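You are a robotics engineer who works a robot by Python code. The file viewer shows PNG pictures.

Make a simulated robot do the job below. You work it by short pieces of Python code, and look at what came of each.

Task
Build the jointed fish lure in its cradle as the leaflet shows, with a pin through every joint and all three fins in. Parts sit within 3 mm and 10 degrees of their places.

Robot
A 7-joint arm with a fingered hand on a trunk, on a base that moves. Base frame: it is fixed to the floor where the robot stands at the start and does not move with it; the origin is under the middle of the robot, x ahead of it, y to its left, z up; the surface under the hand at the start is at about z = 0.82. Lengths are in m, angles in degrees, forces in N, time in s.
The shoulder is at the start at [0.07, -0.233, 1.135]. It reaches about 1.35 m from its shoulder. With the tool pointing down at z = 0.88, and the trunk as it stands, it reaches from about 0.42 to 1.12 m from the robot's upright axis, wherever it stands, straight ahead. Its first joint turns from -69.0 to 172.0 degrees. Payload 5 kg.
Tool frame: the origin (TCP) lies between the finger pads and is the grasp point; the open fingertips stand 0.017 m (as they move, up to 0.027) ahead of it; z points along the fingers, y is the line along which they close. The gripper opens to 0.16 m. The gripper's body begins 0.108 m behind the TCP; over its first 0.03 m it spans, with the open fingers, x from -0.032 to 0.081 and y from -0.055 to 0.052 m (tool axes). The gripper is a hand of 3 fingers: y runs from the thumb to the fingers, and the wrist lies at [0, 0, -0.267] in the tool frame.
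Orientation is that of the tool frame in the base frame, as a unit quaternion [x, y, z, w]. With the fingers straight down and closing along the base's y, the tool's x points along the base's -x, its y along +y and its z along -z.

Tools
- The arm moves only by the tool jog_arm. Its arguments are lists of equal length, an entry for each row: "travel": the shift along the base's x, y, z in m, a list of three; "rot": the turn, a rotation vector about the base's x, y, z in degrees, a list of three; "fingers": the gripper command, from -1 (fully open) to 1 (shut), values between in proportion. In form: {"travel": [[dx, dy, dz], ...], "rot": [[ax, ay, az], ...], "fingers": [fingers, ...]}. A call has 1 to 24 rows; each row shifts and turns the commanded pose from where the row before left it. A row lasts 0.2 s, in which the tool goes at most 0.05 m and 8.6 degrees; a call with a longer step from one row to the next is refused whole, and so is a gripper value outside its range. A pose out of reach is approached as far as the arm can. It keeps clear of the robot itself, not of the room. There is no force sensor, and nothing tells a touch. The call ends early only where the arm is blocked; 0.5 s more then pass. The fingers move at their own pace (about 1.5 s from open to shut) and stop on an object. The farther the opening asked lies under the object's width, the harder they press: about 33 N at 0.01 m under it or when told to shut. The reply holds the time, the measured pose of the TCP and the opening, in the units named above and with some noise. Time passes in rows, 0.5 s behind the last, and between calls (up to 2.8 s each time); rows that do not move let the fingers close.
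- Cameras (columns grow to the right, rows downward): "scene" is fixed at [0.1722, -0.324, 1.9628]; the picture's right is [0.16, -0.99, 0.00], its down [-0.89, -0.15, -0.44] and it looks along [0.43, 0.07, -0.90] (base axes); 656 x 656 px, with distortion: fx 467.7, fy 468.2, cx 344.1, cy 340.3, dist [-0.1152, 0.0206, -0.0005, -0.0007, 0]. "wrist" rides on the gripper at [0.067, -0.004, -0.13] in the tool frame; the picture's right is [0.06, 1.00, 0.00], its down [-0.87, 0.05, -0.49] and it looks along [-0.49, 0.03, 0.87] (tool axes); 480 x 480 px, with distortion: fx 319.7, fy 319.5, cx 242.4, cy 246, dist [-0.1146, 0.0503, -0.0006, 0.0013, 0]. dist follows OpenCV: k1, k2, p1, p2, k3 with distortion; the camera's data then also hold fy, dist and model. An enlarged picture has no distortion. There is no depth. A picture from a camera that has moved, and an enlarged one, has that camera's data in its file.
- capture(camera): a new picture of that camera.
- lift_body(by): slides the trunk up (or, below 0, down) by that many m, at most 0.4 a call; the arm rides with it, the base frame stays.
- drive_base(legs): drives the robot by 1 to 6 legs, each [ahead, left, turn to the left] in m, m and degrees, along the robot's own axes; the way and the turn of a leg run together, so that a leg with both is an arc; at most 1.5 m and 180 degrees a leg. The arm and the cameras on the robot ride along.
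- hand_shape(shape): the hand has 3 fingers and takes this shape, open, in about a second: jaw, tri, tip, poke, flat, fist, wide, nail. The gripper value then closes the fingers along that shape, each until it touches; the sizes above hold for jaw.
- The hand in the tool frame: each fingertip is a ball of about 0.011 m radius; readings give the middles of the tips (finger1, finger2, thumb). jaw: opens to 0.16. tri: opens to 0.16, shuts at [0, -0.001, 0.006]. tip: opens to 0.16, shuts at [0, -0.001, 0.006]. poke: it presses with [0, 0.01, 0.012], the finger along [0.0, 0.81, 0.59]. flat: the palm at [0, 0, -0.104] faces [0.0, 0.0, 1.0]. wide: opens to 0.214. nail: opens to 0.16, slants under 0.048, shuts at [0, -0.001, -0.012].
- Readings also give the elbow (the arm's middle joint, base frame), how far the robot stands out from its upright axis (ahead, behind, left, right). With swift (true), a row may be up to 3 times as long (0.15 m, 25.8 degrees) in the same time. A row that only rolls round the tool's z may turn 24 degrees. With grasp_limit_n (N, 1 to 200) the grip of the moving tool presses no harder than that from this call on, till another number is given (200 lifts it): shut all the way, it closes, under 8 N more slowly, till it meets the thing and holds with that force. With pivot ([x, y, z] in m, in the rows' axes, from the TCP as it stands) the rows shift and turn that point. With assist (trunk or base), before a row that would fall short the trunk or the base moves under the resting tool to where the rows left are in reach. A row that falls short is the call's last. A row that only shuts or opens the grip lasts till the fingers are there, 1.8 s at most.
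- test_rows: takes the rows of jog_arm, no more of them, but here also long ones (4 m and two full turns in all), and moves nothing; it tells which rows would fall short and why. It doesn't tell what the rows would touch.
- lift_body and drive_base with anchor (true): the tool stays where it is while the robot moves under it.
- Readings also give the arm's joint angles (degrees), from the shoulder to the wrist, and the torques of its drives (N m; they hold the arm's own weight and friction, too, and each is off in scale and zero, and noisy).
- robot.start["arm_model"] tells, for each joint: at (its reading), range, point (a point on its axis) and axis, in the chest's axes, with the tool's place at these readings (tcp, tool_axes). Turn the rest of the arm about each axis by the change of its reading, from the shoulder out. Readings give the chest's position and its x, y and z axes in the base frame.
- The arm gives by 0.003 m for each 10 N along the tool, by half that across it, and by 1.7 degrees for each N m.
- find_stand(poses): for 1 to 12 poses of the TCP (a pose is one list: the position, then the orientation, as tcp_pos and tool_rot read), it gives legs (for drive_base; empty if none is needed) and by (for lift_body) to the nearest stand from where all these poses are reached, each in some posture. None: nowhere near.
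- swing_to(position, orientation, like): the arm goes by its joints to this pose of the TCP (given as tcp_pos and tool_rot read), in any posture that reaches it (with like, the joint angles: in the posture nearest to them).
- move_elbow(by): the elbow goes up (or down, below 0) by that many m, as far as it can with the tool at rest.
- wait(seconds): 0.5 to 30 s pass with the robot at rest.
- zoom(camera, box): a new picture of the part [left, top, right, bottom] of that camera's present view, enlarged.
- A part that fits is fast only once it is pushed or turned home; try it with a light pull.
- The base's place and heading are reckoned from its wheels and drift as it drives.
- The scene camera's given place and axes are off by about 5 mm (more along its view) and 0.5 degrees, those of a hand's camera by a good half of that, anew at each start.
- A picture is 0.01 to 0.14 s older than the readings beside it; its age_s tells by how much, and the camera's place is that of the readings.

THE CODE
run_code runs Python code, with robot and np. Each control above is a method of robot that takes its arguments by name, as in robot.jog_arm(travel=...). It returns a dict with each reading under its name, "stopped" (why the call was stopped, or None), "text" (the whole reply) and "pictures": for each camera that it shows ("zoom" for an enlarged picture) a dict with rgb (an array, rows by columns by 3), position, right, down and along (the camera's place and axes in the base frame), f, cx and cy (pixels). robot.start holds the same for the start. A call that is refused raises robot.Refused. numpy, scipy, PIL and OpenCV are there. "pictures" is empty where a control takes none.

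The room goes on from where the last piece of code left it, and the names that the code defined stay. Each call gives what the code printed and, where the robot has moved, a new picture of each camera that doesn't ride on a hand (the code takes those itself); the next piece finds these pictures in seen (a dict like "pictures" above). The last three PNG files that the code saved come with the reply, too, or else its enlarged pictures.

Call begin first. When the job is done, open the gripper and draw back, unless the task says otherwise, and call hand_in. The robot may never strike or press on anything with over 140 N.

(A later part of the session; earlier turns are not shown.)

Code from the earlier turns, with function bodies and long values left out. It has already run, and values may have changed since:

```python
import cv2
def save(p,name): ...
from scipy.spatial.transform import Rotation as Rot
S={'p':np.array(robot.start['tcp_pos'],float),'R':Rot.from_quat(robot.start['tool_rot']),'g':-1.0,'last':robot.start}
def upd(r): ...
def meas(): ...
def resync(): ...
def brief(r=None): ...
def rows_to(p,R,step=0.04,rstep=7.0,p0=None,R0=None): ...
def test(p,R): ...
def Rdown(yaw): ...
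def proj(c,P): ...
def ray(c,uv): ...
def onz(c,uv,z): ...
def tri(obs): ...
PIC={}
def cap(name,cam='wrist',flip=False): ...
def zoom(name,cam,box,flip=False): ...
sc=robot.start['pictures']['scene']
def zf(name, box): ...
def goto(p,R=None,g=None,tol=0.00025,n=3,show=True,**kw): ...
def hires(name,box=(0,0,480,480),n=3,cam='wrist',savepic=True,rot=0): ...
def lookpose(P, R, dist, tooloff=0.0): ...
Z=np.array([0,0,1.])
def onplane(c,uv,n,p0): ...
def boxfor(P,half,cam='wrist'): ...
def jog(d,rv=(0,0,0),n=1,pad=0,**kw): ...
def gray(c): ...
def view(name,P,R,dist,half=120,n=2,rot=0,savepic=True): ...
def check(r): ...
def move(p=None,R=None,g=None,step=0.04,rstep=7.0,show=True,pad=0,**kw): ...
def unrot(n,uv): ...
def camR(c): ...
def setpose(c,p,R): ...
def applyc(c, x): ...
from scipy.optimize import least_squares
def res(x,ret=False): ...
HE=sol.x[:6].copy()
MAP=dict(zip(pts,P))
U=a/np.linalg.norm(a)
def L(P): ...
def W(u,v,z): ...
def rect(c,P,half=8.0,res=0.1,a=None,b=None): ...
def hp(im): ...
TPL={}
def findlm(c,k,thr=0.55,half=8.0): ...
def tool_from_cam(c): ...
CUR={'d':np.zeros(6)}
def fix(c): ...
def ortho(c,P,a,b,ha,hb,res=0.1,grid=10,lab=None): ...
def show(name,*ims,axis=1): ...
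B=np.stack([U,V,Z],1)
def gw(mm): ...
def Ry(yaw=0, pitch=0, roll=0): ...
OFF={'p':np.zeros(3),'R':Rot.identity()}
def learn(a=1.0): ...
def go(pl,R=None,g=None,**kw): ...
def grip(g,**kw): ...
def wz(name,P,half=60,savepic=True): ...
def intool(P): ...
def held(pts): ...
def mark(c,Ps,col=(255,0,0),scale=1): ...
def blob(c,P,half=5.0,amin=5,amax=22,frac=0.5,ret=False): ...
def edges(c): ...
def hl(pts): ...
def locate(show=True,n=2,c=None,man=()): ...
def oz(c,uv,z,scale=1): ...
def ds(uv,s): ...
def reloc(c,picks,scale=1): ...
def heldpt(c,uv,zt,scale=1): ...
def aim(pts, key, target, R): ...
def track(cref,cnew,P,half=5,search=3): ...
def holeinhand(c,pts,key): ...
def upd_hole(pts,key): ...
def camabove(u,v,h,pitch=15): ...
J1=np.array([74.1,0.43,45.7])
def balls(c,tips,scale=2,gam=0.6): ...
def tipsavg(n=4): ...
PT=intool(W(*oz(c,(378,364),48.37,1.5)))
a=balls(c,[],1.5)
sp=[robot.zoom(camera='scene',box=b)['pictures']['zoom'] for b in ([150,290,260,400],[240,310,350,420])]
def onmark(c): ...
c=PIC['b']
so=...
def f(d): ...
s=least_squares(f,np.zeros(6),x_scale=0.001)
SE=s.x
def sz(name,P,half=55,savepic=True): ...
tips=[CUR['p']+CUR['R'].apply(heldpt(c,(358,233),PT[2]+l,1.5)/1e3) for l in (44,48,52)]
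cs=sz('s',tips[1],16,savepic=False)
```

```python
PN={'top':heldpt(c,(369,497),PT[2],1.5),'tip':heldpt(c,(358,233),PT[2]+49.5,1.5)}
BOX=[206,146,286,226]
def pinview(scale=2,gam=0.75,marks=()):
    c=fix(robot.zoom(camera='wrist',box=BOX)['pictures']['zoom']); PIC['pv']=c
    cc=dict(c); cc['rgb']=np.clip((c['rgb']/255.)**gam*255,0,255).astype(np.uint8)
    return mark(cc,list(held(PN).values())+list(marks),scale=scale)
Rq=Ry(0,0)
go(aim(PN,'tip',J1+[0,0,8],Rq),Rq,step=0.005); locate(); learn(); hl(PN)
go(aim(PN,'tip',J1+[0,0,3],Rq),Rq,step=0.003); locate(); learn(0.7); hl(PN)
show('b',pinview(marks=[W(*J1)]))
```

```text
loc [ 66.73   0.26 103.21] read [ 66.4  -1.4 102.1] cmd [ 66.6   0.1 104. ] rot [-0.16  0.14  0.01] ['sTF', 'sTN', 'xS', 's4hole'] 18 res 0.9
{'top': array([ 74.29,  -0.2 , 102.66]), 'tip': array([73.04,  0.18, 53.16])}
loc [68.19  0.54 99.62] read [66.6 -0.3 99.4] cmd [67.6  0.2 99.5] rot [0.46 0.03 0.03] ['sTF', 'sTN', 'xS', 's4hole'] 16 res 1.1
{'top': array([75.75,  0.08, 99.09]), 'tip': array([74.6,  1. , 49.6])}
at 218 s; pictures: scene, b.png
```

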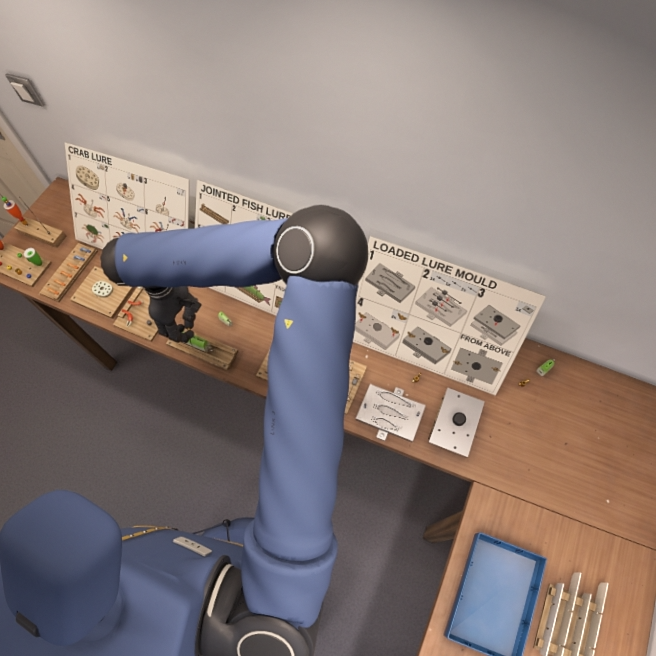

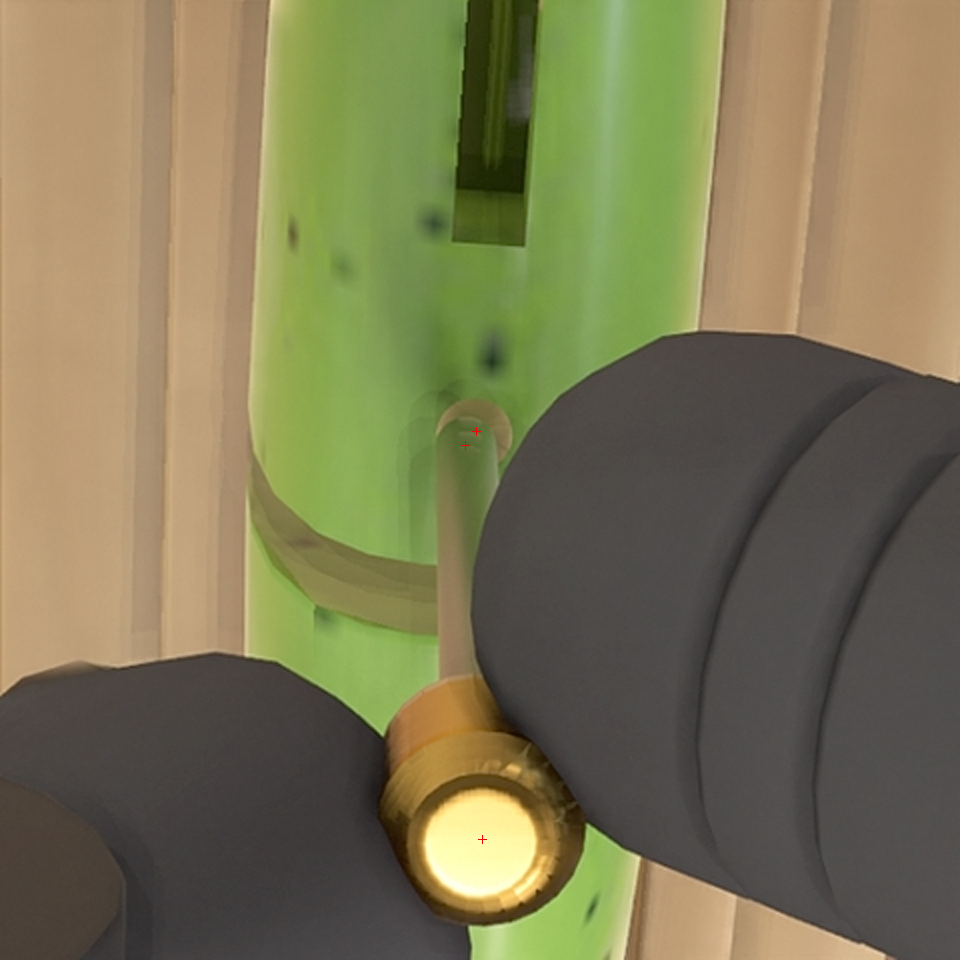

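```python
print(oz(PIC['pv'],(475,435),45.7,2))
def nudge(d,pad=1,n=1):
    return jog(B@np.array(d,float)/1e3,n=n,pad=pad)
def tipL(pts=None,key='tip'): return L(held(pts or PN)[key])
J1=np.array([74.0,0.47,45.7])
nudge(J1+[0,0,1.5]-tipL(),n=2); locate(); hl(PN)
show('b',pinview(marks=[W(*J1)]))
```

```text
[73.87  0.49 45.7 ]
loc [67.32  0.43 96.21] read [66.   0.7 96.5] cmd [67.  -0.3 97.1] rot [0.51 0.   0.02] ['sTF', 'sTN', 'xS', 's4hole'] 16 res 1.0
{'top': array([74.88, -0.03, 95.67]), 'tip': array([73.75,  0.93, 46.18])}
at 219 s; pictures: scene, b.png
```

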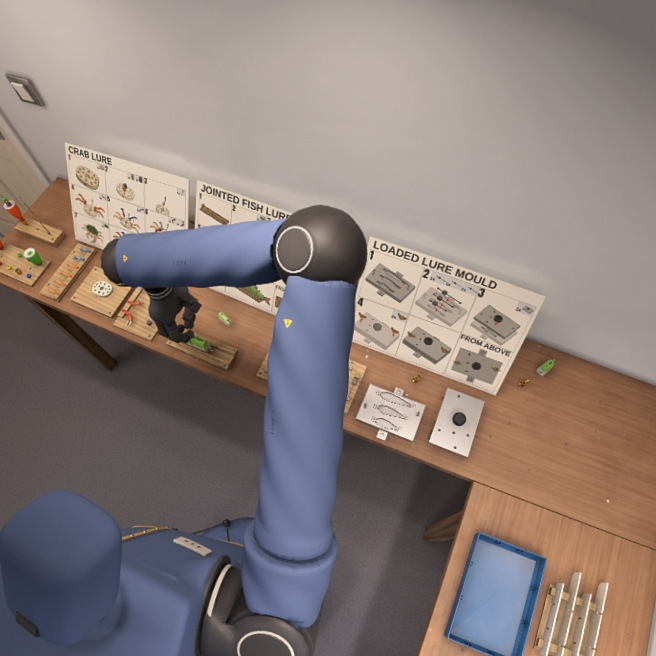

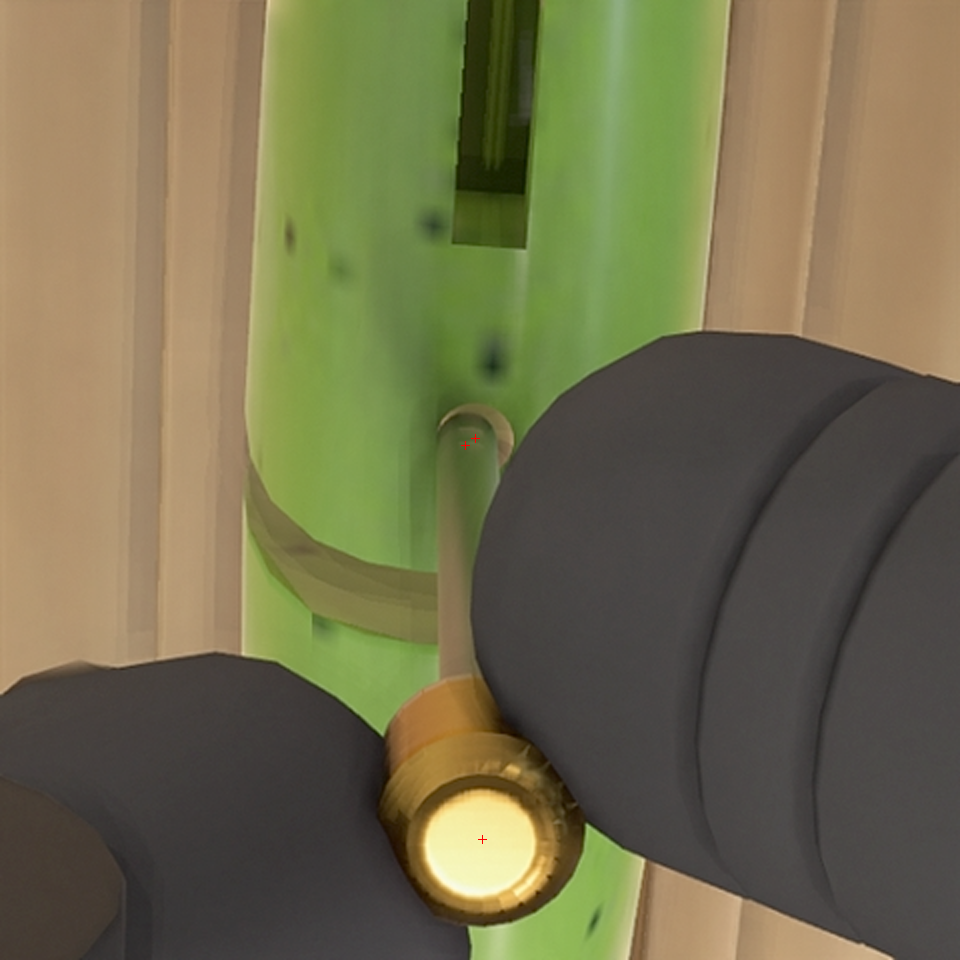

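```python
nudge([0.15,-0.45,0]); locate(); hl(PN)
nudge([0,0,-3],n=3); locate(); hl(PN)
show('b',pinview(marks=[W(*J1)]))
```

```text
loc [67.35  0.48 96.25] read [66.   0.7 96.6] cmd [67.1 -0.8 97.1] rot [0.49 0.01 0.01] ['sTF', 'sTN', 'xS', 's4hole'] 16 res 0.9
{'top': array([74.91,  0.01, 95.71]), 'tip': array([73.77,  0.97, 46.22])}
loc [66.91 -0.56 93.23] read [65.3 -1.6 93.8] cmd [67.1 -0.8 94.1] rot [ 0.43 -0.01  0.02] ['sTF', 'sTN', 'xS', 's4hole'] 16 res 1.1
{'top': array([74.47, -1.03, 92.7 ]), 'tip': array([73.35, -0.13, 43.2 ])}
at 220 s; pictures: scene, b.png
```

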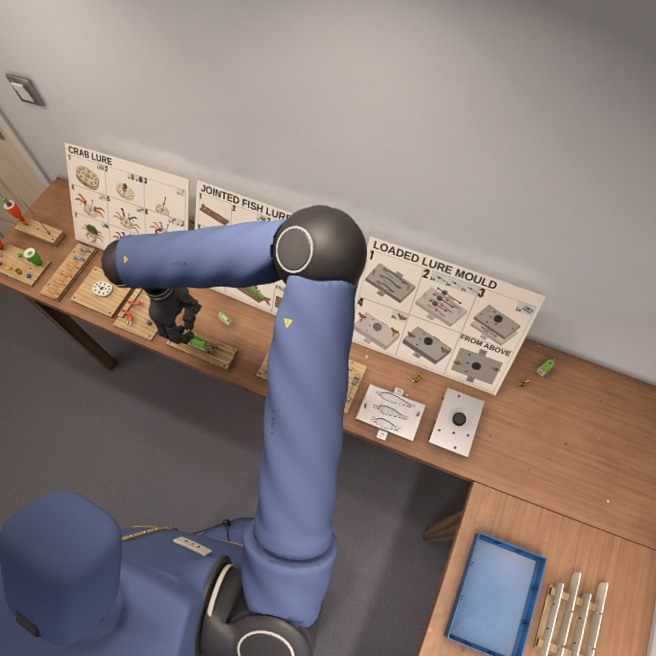

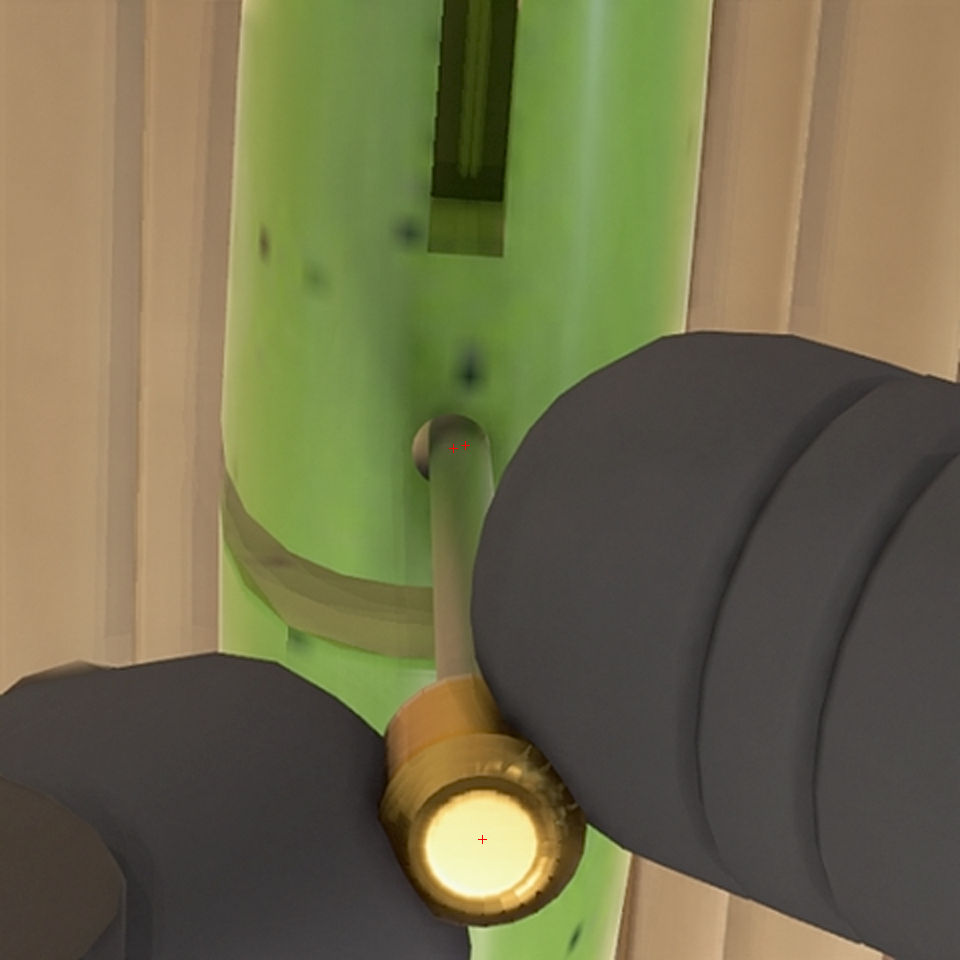

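```python
def headslip(ref,new):
    uv=proj(ref,tool_from_cam(ref)[0]+tool_from_cam(ref)[1].apply(PN['top']/1e3))[0].round().astype(int); h=52
    T=gray(ref)[uv[1]-h:uv[1]+h,uv[0]-h:uv[0]+h]; x0,y0=max(0,uv[0]-h-40),max(0,uv[1]-h-40)
    I=cv2.copyMakeBorder(gray(new),0,60,0,60,cv2.BORDER_REPLICATE)[y0:uv[1]+h+40,x0:uv[0]+h+40]
    m=cv2.matchTemplate(I,T,cv2.TM_CCOEFF_NORMED); j,i=np.unravel_index(m.argmax(),m.shape)
    k=143/ref['f']; return np.array([(x0+i-(uv[0]-h))*k,(y0+j-(uv[1]-h))*k,m.max()]).round(2)
def feed(J,ztop_list,ref):
    for zt in ztop_list:
        d=np.array([J[0],J[1],zt])-tipL(PN,'top'); d[:2]*=0.8
        nudge(d,n=max(2,int(abs(d[2])/1.5))); locate(show=False); im=pinview(); sl=headslip(ref,PIC['pv'])
        print('top',tipL(PN,'top').round(2),'slip',sl)
        if np.abs(sl[:2]).max()>0.7: print('slip!'); break
    return im
ref=PIC['pv']
im=feed(J1,[90,85,79,73,67],ref); show('b',im)
```

```text
top [74.13  0.34 90.15] slip [-0.08  0.    0.99]
top [74.24  0.55 85.3 ] slip [-0.08  0.    0.99]
top [73.6  -0.13 78.47] slip [-0.08  0.08  0.99]
top [74.72  0.82 73.46] slip [-0.08  0.    0.97]
top [73.63  0.29 66.62] slip [-0.08  0.08  0.92]
at 225 s; pictures: scene, b.png
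```

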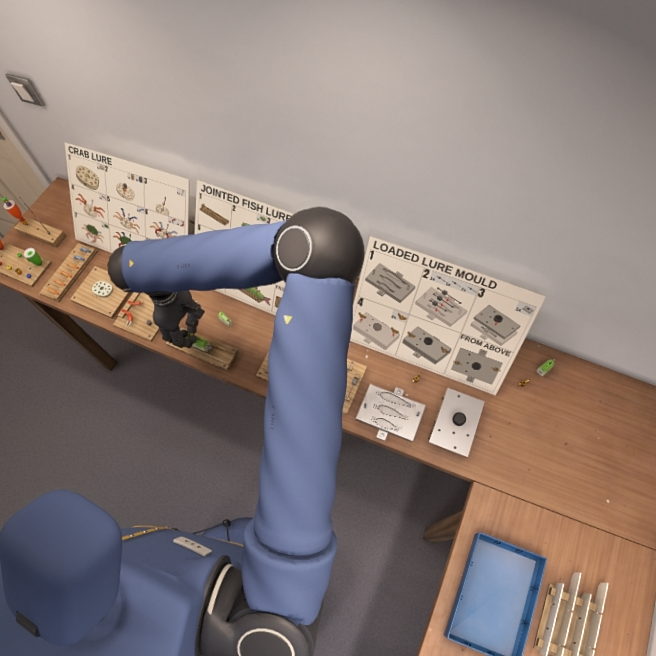

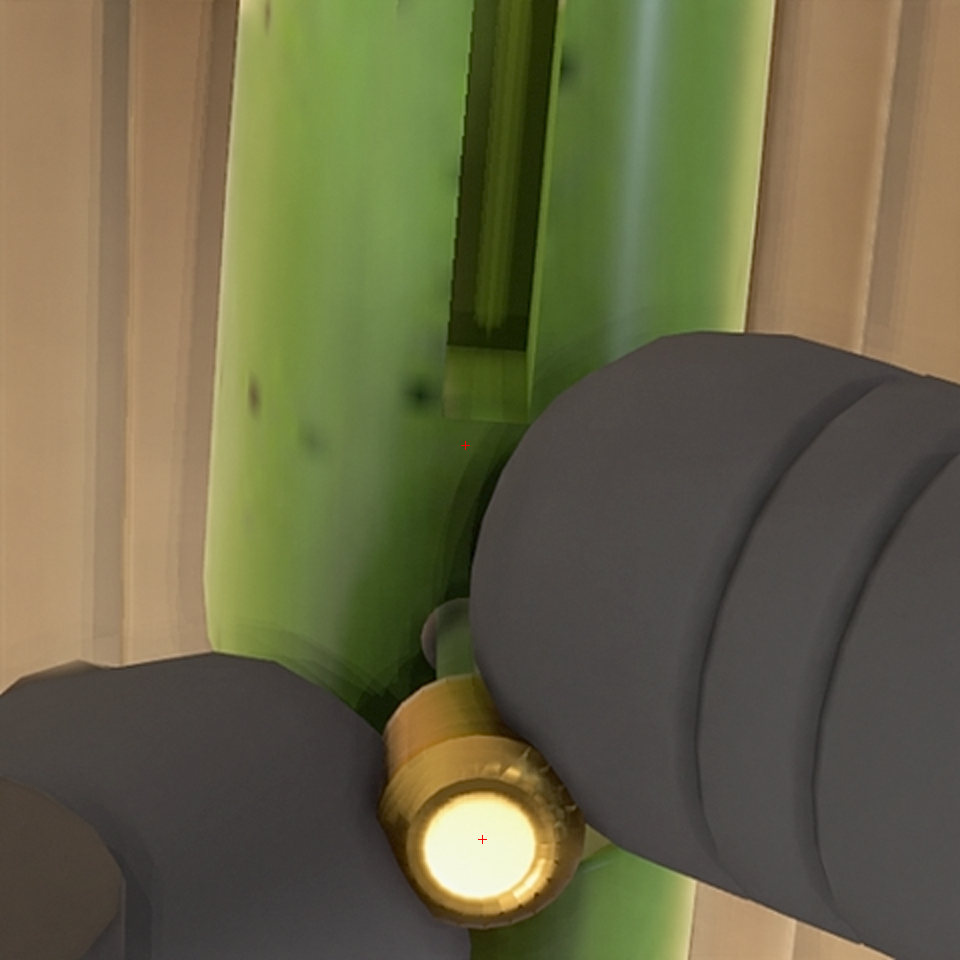

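```python
im=feed(J1,[63.5,61.5],ref)
grip(gw(22)); locate(); im2=pinview(1.5,marks=[W(J1[0],J1[1],53.7)]); cs=sz('s',W(74,0,45),25,savepic=False)
show('b',im2,mark(cs,[W(J1[0],J1[1],53.7)]))
```

```text
top [73.6   0.47 64.02] slip [-0.08  0.08  0.91]
top [74.19  0.86 61.68] slip [-0.08  0.    0.92]
w 0.021 [[14.8, 21.5, 7.3], [-14.4, 22.2, 7.6], [0.4, -23.4, 5.1]]
loc [66.89  1.29 61.43] read [65.5  1.8 62.3] cmd [66.8  0.8 62.4] rot [ 0.49  0.02 -0.01] ['sHF', 'sHN', 'xS', 's4hole'] 15 res 1.4
at 229 s; pictures: scene, b.png
```

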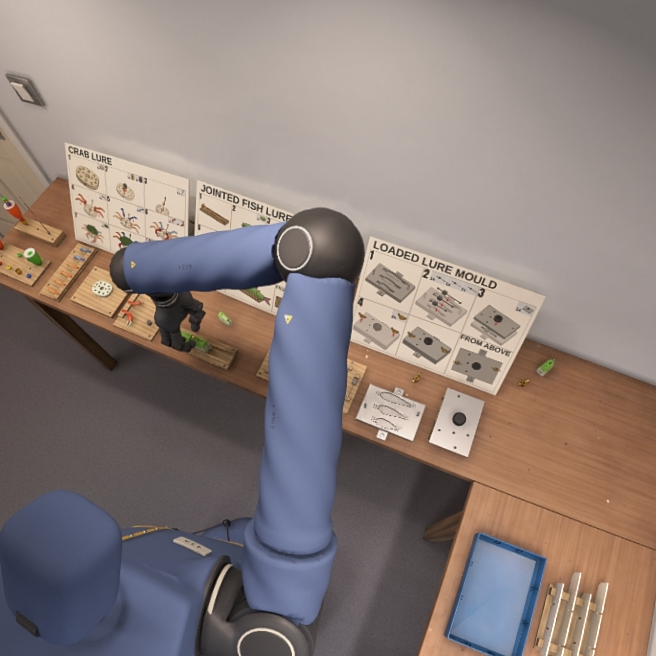

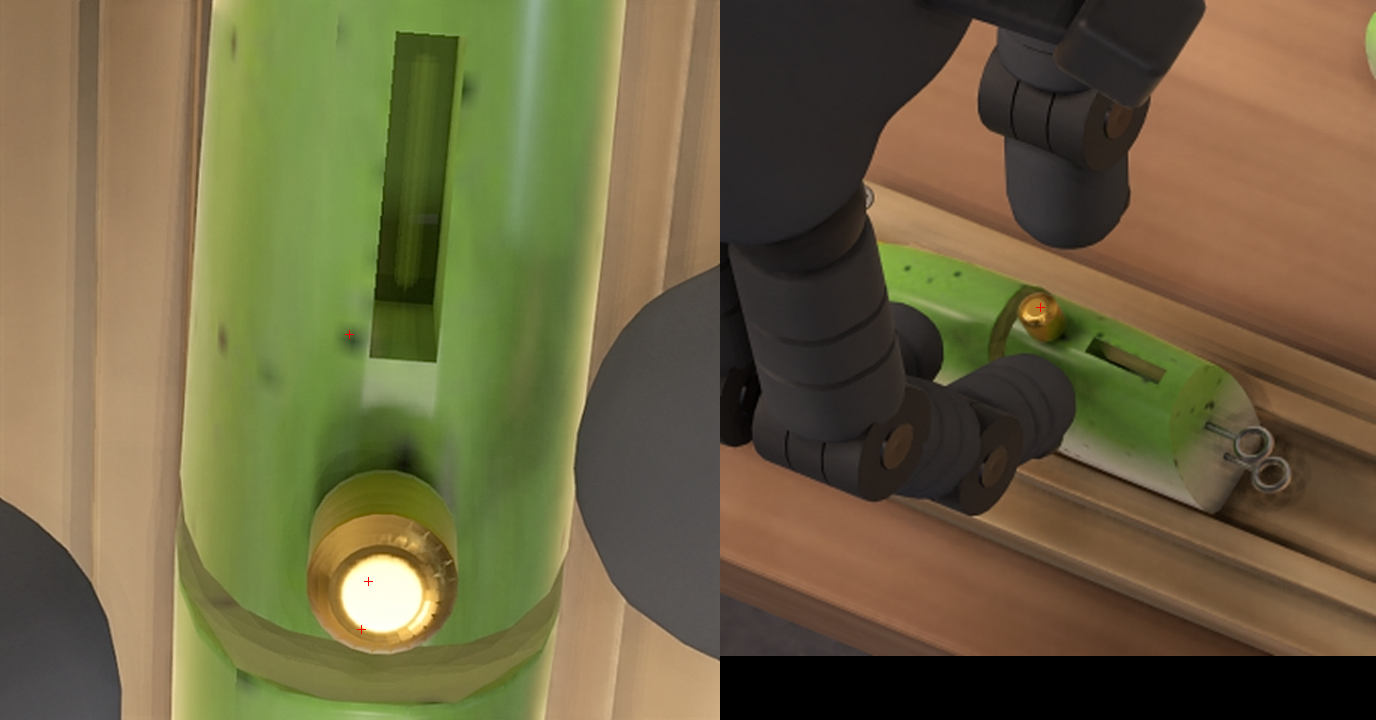

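```python
pv1=PIC['pv']
go((67,1,95),step=0.01); grip(gw(90))
go((70,-10,110),Ry(-90))
def Rside(t): return Rot.from_rotvec(-U*t,degrees=True)*Ry(-90)
print(Rside(-35).apply([0,0,1])@B)
Rsd=Rside(-38); p=lookpose(W(90,0,30),Rsd,0.24); print(L(p)); test(p,Rsd)
```

```text
w 0.0894 [[14.9, 55.1, 6.0], [-14.9, 55.9, 5.7], [0.0, -56.9, 4.7]]
[-0.      0.5736 -0.8192]
[ 92.5617 -85.068   69.1883]
every row is in reach
fingertips at the last pose, as now bent (base frame): [[0.554, 0.204, 0.886], [0.577, 0.198, 0.905], [0.54, 0.092, 0.896]]
at 235 s; pictures: scene
```

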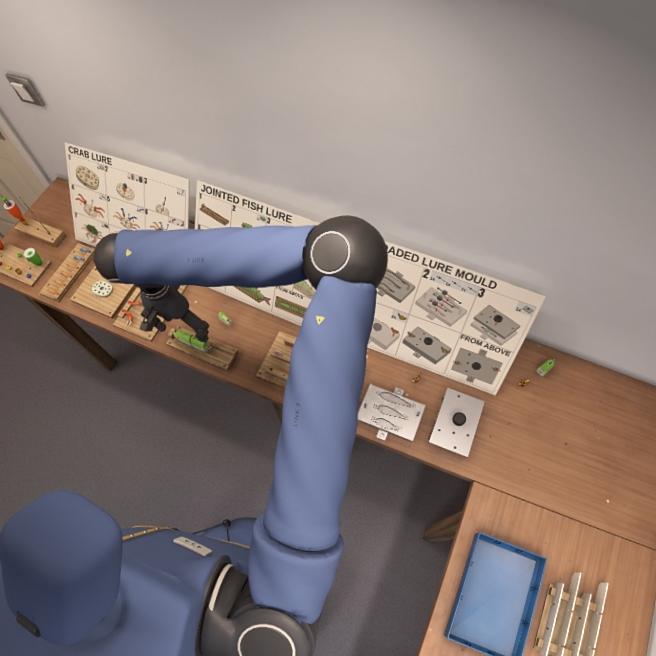

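```python
SIDE=(L(p),Rsd)
go(SIDE[0],Rsd); locate(); c=wz('side1',W(80,0,30),95,savepic=False); c2=wz('side1b',W(80,0,35),45,savepic=False)
show('b',ortho(c,W(70,0.4,28),U,Z,75,38,0.12,grid=10),ortho(c2,W(78,0.4,45),U,Z,25,15,0.04,grid=2),axis=0)
```

```text
loc [ 91.19 -83.84  68.59] read [ 90.4 -84.7  69.5] cmd [ 92.1 -85.4  69.4] rot [ 29.38  29.9  -86.3 ] ['sTN', 's4hole'] 3 res 2.0
at 238 s; pictures: scene, b.png
```

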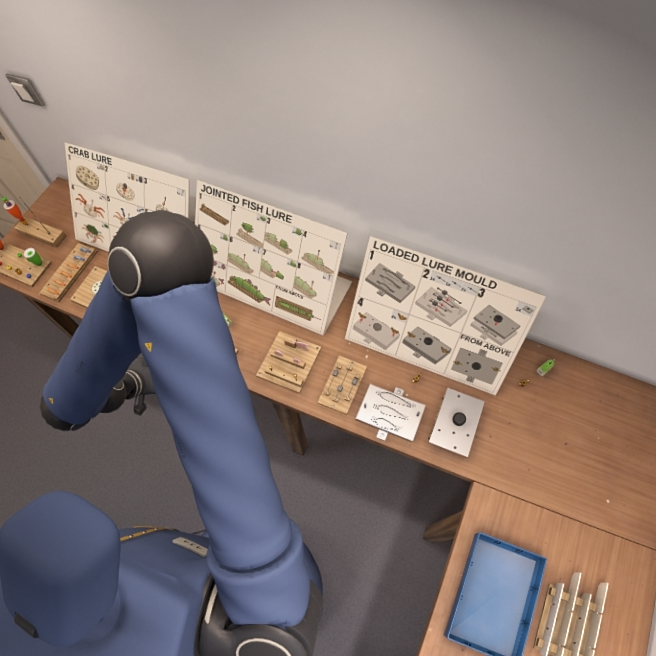

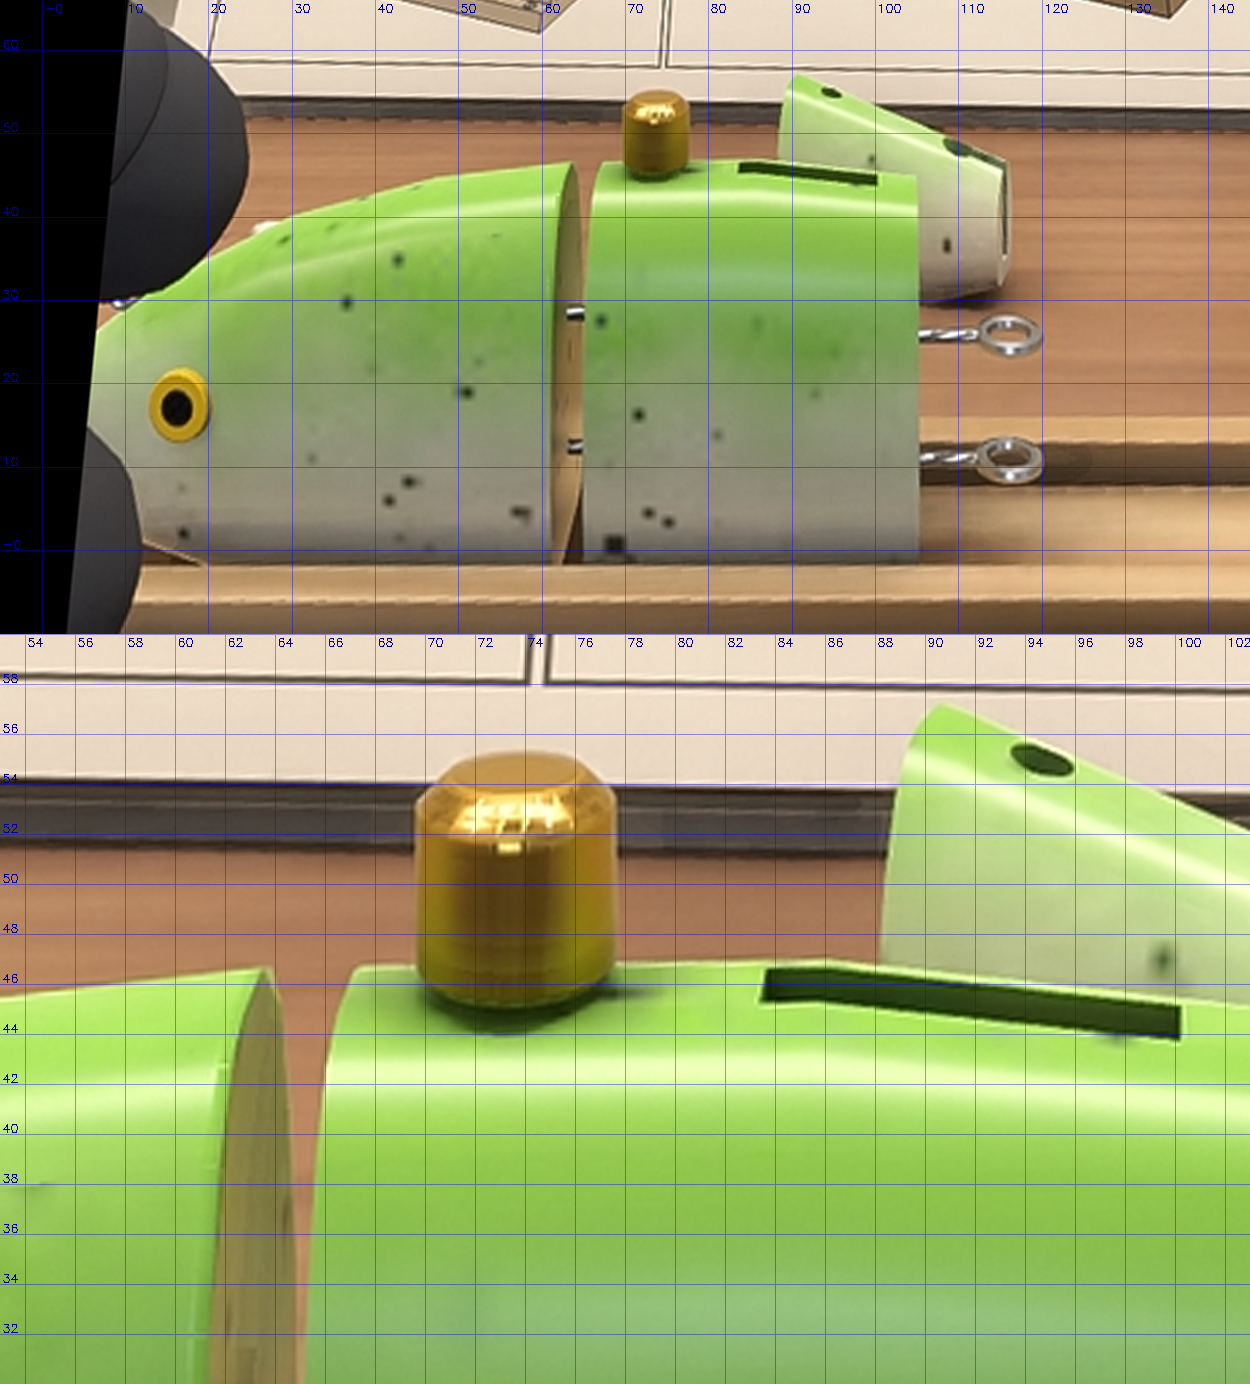

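```python
go((90,-20,130),Ry(-90))
cz=applyc(robot.zoom(camera='scene',box=[480,320,590,430])['pictures']['zoom'],SE)
for n_,uv,z in (('hole',(389,273),31),('slot',(409,256),29),('eye',(430,241),13),('nut',(252,368),0),('leaf corner',(92,436),-11),('leaf top right',(320,2),150),('wall1',(270,117),-11.8),('wall2',(650,248),-11.8)):
    print(n_,oz(cz,uv,z),W(*oz(cz,uv,z)))
s0=applyc(sc,SE)
print('leaf top',oz(s0,(545,296),244),oz(s0,(370,237),244),oz(s0,(497,394),-11))
cs=sz('a',W(*oz(cz,(389,273),31)),22);
```

```text
hole [945.06 284.22  31.  ] [ 0.7216 -0.7655  0.8622]
slot [952.38 297.33  29.  ] [ 0.7328 -0.7756  0.8602]
eye [964.55 318.1   13.  ] [ 0.7503 -0.792   0.8442]
nut [905.26 230.39  -0.  ] [ 0.6779 -0.7148  0.8312]
leaf corner [847.51 174.76 -11.  ] [ 0.6364 -0.6462  0.8202]
leaf top right [858.35 329.56 150.  ] [ 0.785  -0.691   0.9812]
wall1 [886.83 368.78 -11.8 ] [ 0.8169 -0.7274  0.8194]
wall2 [1069.41  369.69  -11.8 ] [ 0.7775 -0.9057  0.8194]
leaf top [846.08 329.72 244.  ] [424.6  327.05 244.  ] [849.61 179.12 -11.  ]
at 239 s; pictures: scene, a.png
```

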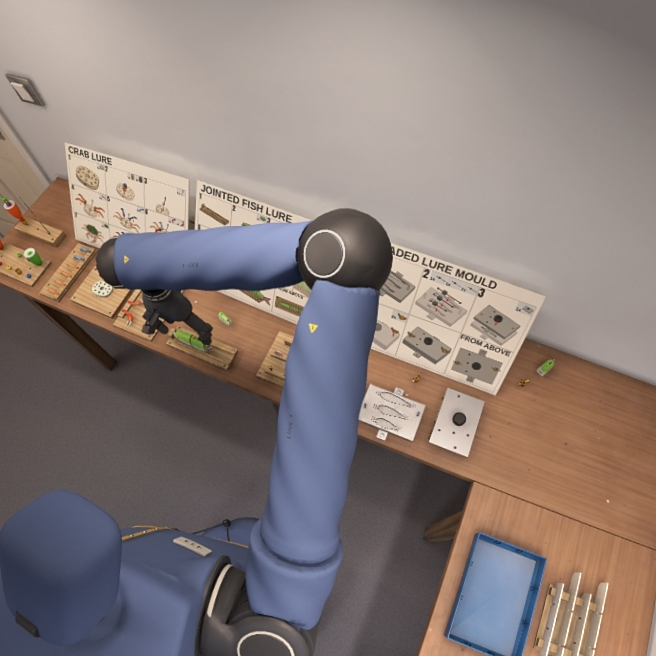

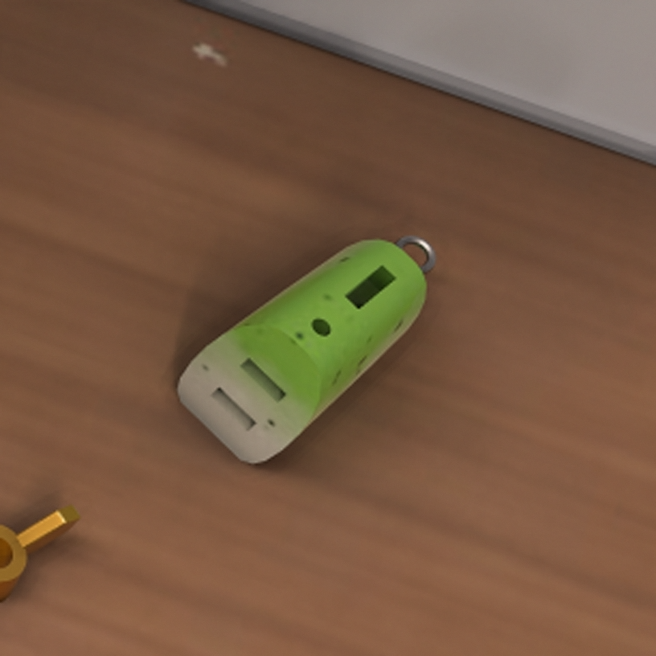

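```python
def testpath(wps):
    p0,Rp=S['p'],S['R']; T=[];Q=[]
    for pl,R in wps:
        p=W(*pl); T.append(list(map(float,p-p0))); Q.append(list(map(float,(R*Rp.inv()).as_rotvec(degrees=True)))); p0,Rp=p,R
    r=robot.test_rows(travel=T,rot=Q,fingers=[S['g']]*len(T)); print(r['text'])
testpath([((500,40,190),Ry(-100)),((950,120,190),Ry(-120)),((950,280,110),Ry(-120)),((950,293,15),Ry(-120))])
```

```text
would fall short: row 2, 3, 4 (row 2: joint 3, 5 at its end (1 is at the shoulder); short by 0.247 m and 11.0 degrees; another posture of the arm reaches the last pose; with assist the robot looks for a place from which the rows are in reach)
fingertips at the last pose, as now bent (base frame): [[0.756, -0.721, 0.839], [0.778, -0.742, 0.839], [0.691, -0.813, 0.841]]
at 239 s; pictures: scene
```

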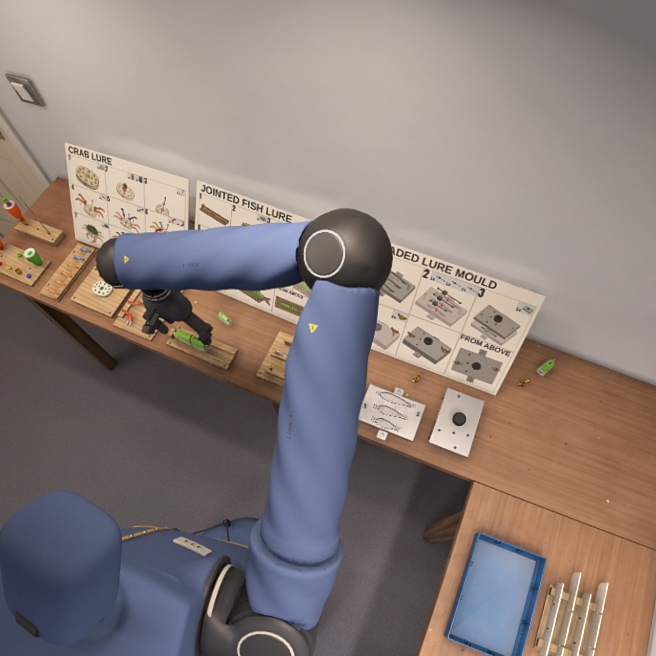

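```python
AM=robot.start['arm_model']; Q0=np.array(AM['at']); PTS=np.array(AM['point']); AX=np.array(AM['axis']); AX/=np.linalg.norm(AX,axis=1)[:,None]; LIM=np.array(AM['range'])
TA=np.array(AM['tool_axes']).T; u_,_,vt=np.linalg.svd(TA); TA=u_@vt
def fk(q,chest=None):
    chest=np.array(S['last']['chest position']) if chest is None else chest
    R=np.eye(3); t=np.zeros(3); js=[]
    for i in range(7):
        js.append(R@PTS[i]+t)
        Ri=Rot.from_rotvec(AX[i]*np.radians(q[i]-Q0[i])).as_matrix(); t=R@(PTS[i]-Ri@PTS[i])+t; R=R@Ri
    return R@np.array(AM['tcp'])+t+chest, Rot.from_matrix(R@TA), np.array(js)+chest
p,R,js=fk(S['last']['joint angles']); print(p,meas()[0],np.degrees((R*meas()[1].inv()).magnitude()),js[3],S['last']['elbow'])
def ik(p,R,q0,chest=None):
    def f(q):
        a,b,_=fk(q,chest); return np.concatenate([(a-p)*1000,(b*R.inv()).as_rotvec()*300,(q-q0)*0.003])
    s=least_squares(f,np.clip(q0,LIM[:,0]+1.1,LIM[:,1]-1.1),bounds=(LIM[:,0]+1,LIM[:,1]-1)); return s.x,np.abs(s.fun[:6]).max()
rng=np.random.default_rng(0)
for dz in (0,0.2,0.35):
    ch=np.array(S['last']['chest position'])+[0,0,dz]; print('dz',dz); out=[]
    for i in range(25):
        q,e=ik(W(950,293,15),Ry(-120),rng.uniform(LIM[:,0],LIM[:,1]),ch)
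        if e<0.5: out.append(q)
    for q in sorted(out,key=lambda q:q[0])[::2]: print(q.round(0),fk(q,ch)[2][3].round(2))
```

```text
[0.6108 0.1403 0.9664] [0.6131 0.1368 0.9606] 0.546016993533173 [ 0.5178 -0.26    1.477 ] [0.5204, -0.2655, 1.4735]
dz 0
[-42. 144. -18.  84. -17.  44.  83.] [ 0.39 -0.57  1.45]
[102.  10.  99.  73.  83.  14. 140.] [ 0.61 -0.36  1.24]
[ 120.   66. -128.   73.  -83.   14.   47.] [ 0.3  -0.73  1.24]
[ 120.   66. -128.   73.  -83.   14.   47.] [ 0.3  -0.73  1.24]
[132.  26. 146.  84.  14.  44. 102.] [ 0.46 -0.49  1.45]
dz 0.2
[-65. 122.  23.  75. -49.  24.  61.] [ 0.37 -0.7   1.44]
[-65. 122.  23.  75. -49.  24.  61.] [ 0.37 -0.7   1.44]
[ 70.  67. -76.  67. -83.  -5.  41.] [ 0.31 -0.74  1.26]
[ 72.  68. -80.  67. -82.  -3.  42.] [ 0.31 -0.74  1.27]
[ 82.  10.  96.  67.  83.  -5. 146.] [ 0.61 -0.37  1.26]
[  92.   67. -112.   70.  -71.    8.   47.] [ 0.32 -0.73  1.34]
[  96.   66. -118.   71.  -69.   10.   48.] [ 0.33 -0.73  1.35]
[ 111.   61. -146.   74.  -56.   20.   56.] [ 0.35 -0.71  1.41]
[112.  26. 146.  78.  26.  31. 111.] [ 0.54 -0.49  1.5 ]
dz 0.35
[  26.   21.   30.   69.   16. -103.  -99.] [ 0.33 -0.45  1.04]
[  27.   20.   35.   69.   -0. -103.  -86.] [ 0.33 -0.45  1.04]
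[  29.   19.   43.   67.  -32. -103.  -61.] [ 0.35 -0.44  1.05]
[ 42.  56. -37.  53. -83. -26.  27.] [ 0.32 -0.68  1.26]
[ 58.  62. -74.  58. -72.  -6.  36.] [ 0.33 -0.71  1.34]
[ 71.  62. -99.  60. -64.   5.  43.] [ 0.35 -0.71  1.39]
[  87.   59. -130.   64.  -51.   16.   53.] [ 0.38 -0.7   1.45]
[  94.   56. -146.   66.  -41.   22.   61.] [ 0.41 -0.68  1.48]
[ 95.  25. 146.  67.  35.  24. 121.] [ 0.57 -0.49  1.5 ]
at 239 s; pictures: none, as the robot has not moved
```

```python
go((200,20,130),Ry(-90))
r=upd(robot.lift_body(by=0.22)); print(r['text']); resync(); OFF['p']=np.zeros(3); OFF['R']=Rot.identity()
testpath([((500,60,200),Ry(-100)),((950,150,190),Ry(-120)),((950,280,110),Ry(-120)),((950,293,15),Ry(-120))])
```

```text
clock: 244.3
tcp_pos: [0.6297, 0.0202, 1.1806]
tool_rot: [0.113, 0.994, -0.002, -0.001]
grip_width: 0.0894
shape: jaw
fingertips: [[0.0149, 0.0551, 0.006], [-0.0149, 0.0559, 0.0057], [0.0, -0.0569, 0.0047]]
joint angles: [130.5, 17.1, -116.6, 116.5, -61.1, 28.5, 110.5]
joint torques: [44.08, 1.69, 13.09, -9.39, 0.0, 0.2, 0.05]
elbow: [0.4948, -0.3688, 1.6982]
trunk travel left (down, up): [-0.745, 0.195]
robot x, y, heading: [0.0003, 0.0018, 0.1]
stands out: [0.685, 0.28, 0.28, 0.456]
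chest position: [0.0059, -0.0039, 1.3557]
chest axes: [[1.0, 0.0, -0.0044], [0.0, 1.0, 0.0024], [0.0044, -0.0024, 1.0]]
every row is in reach
fingertips at the last pose, as now bent (base frame): [[0.754, -0.721, 0.841], [0.776, -0.741, 0.841], [0.69, -0.814, 0.842]]
at 244 s; pictures: scene
```

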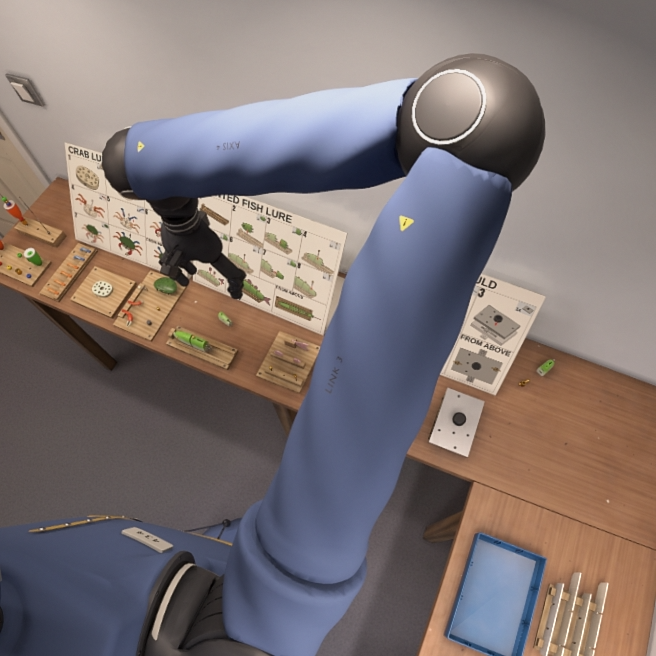

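```python
grip(gw(40))
go((300,40,220),Ry(-95),show=True); go((500,60,200),Ry(-100),show=True); go((950,150,190),Ry(-120),show=True)
go((950,250,130),Ry(-120),show=True); print(S['last']['elbow'])
c=fix(hires('_f',savepic=False,n=2)); save(c,'a.png')
```

```text
w 0.039 [[14.7, 30.7, 7.1], [-14.4, 30.6, 6.9], [0.1, -31.7, 4.2]]
t 248.2 stopped None tcp [0.6257, -0.0841, 1.0525] errmm [-0.1 -1.6  1.3] rerr [ 0.47  0.04 -0.08] w 0.0389 q [122.5, 25.5, -124.4, 123.0, -58.5, 14.4, 110.4]
t 250.1 stopped None tcp [0.5996, -0.2806, 1.0316] errmm [-1.5  1.4  0.4] rerr [ 0.2  -0.16  0.27] w 0.0389 q [122.3, 48.7, -126.9, 128.3, -68.2, 8.9, 97.1]
t 253.6 stopped None tcp [0.5894, -0.7391, 1.0196] errmm [-0.2  1.6 -1.6] rerr [ 0.17 -0.19  0.19] w 0.0389 q [140.2, 81.3, -143.8, 98.5, -84.9, 5.7, 56.7]
t 255.5 stopped None tcp [0.6853, -0.761, 0.9616] errmm [-1.8  1.8  0.4] rerr [ 0.17 -0.19  0.19] w 0.0389 q [126.1, 68.3, -146.1, 84.8, -69.0, 14.2, 55.5]
[0.2738, -0.7459, 1.4649]
at 255 s; pictures: scene, a.png
```

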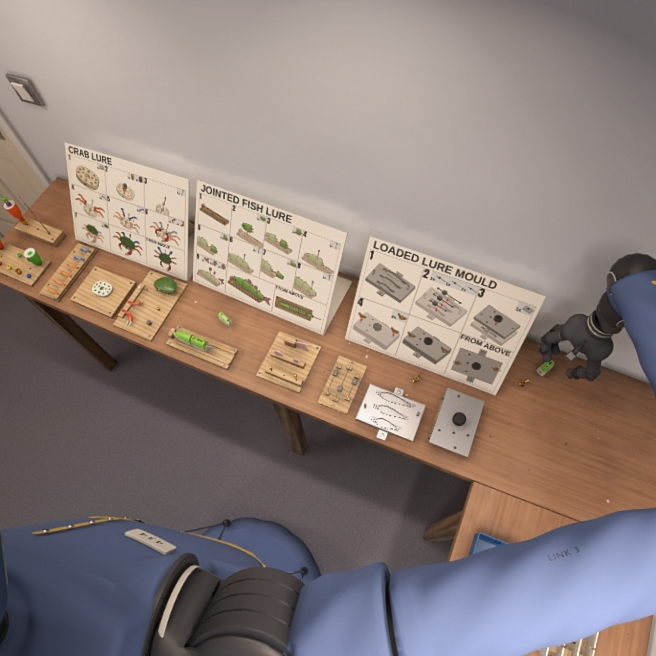

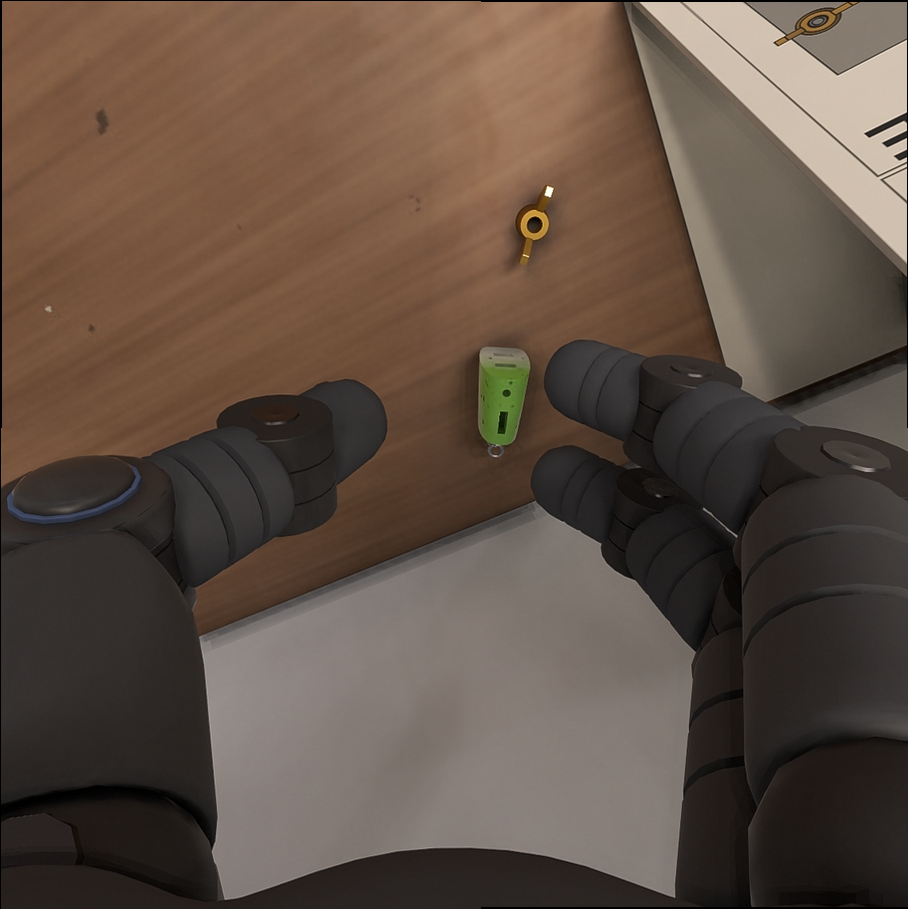

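```python
CUR['d']=np.zeros(6)
def rawview(name,P,half=110,n=2):
    c=applyc(hires(name,boxfor(P,half),n,savepic=False),HE); PIC[name]=c; return c
P3=W(935,270,10)
f0=rawview('F0',P3,110)
go((985,225,80),Ry(-85),show=True); f1=rawview('F1',P3,130)
go((945,240,70),Ry(-125),show=True); f2=rawview('F2',P3,130)
save(f0,'a.png'); save(f1,'b.png'); save(f2,'c.png')
```

```text
t 256.9 stopped None tcp [0.6527, -0.7906, 0.9128] errmm [-2.3  0.8  1.6] rerr [ 0.11 -0.01  0.18] w 0.0389 q [115.2, 74.7, -132.8, 83.5, -72.3, 8.3, 15.2]
t 259.1 stopped None tcp [0.6771, -0.7544, 0.9025] errmm [-1.4  1.3  1.3] rerr [-0.2  -0.16  0.11] w 0.0389 q [106.2, 73.2, -122.5, 84.3, -73.3, 5.7, 58.4]
at 259 s; pictures: scene, a.png, b.png, c.png
```

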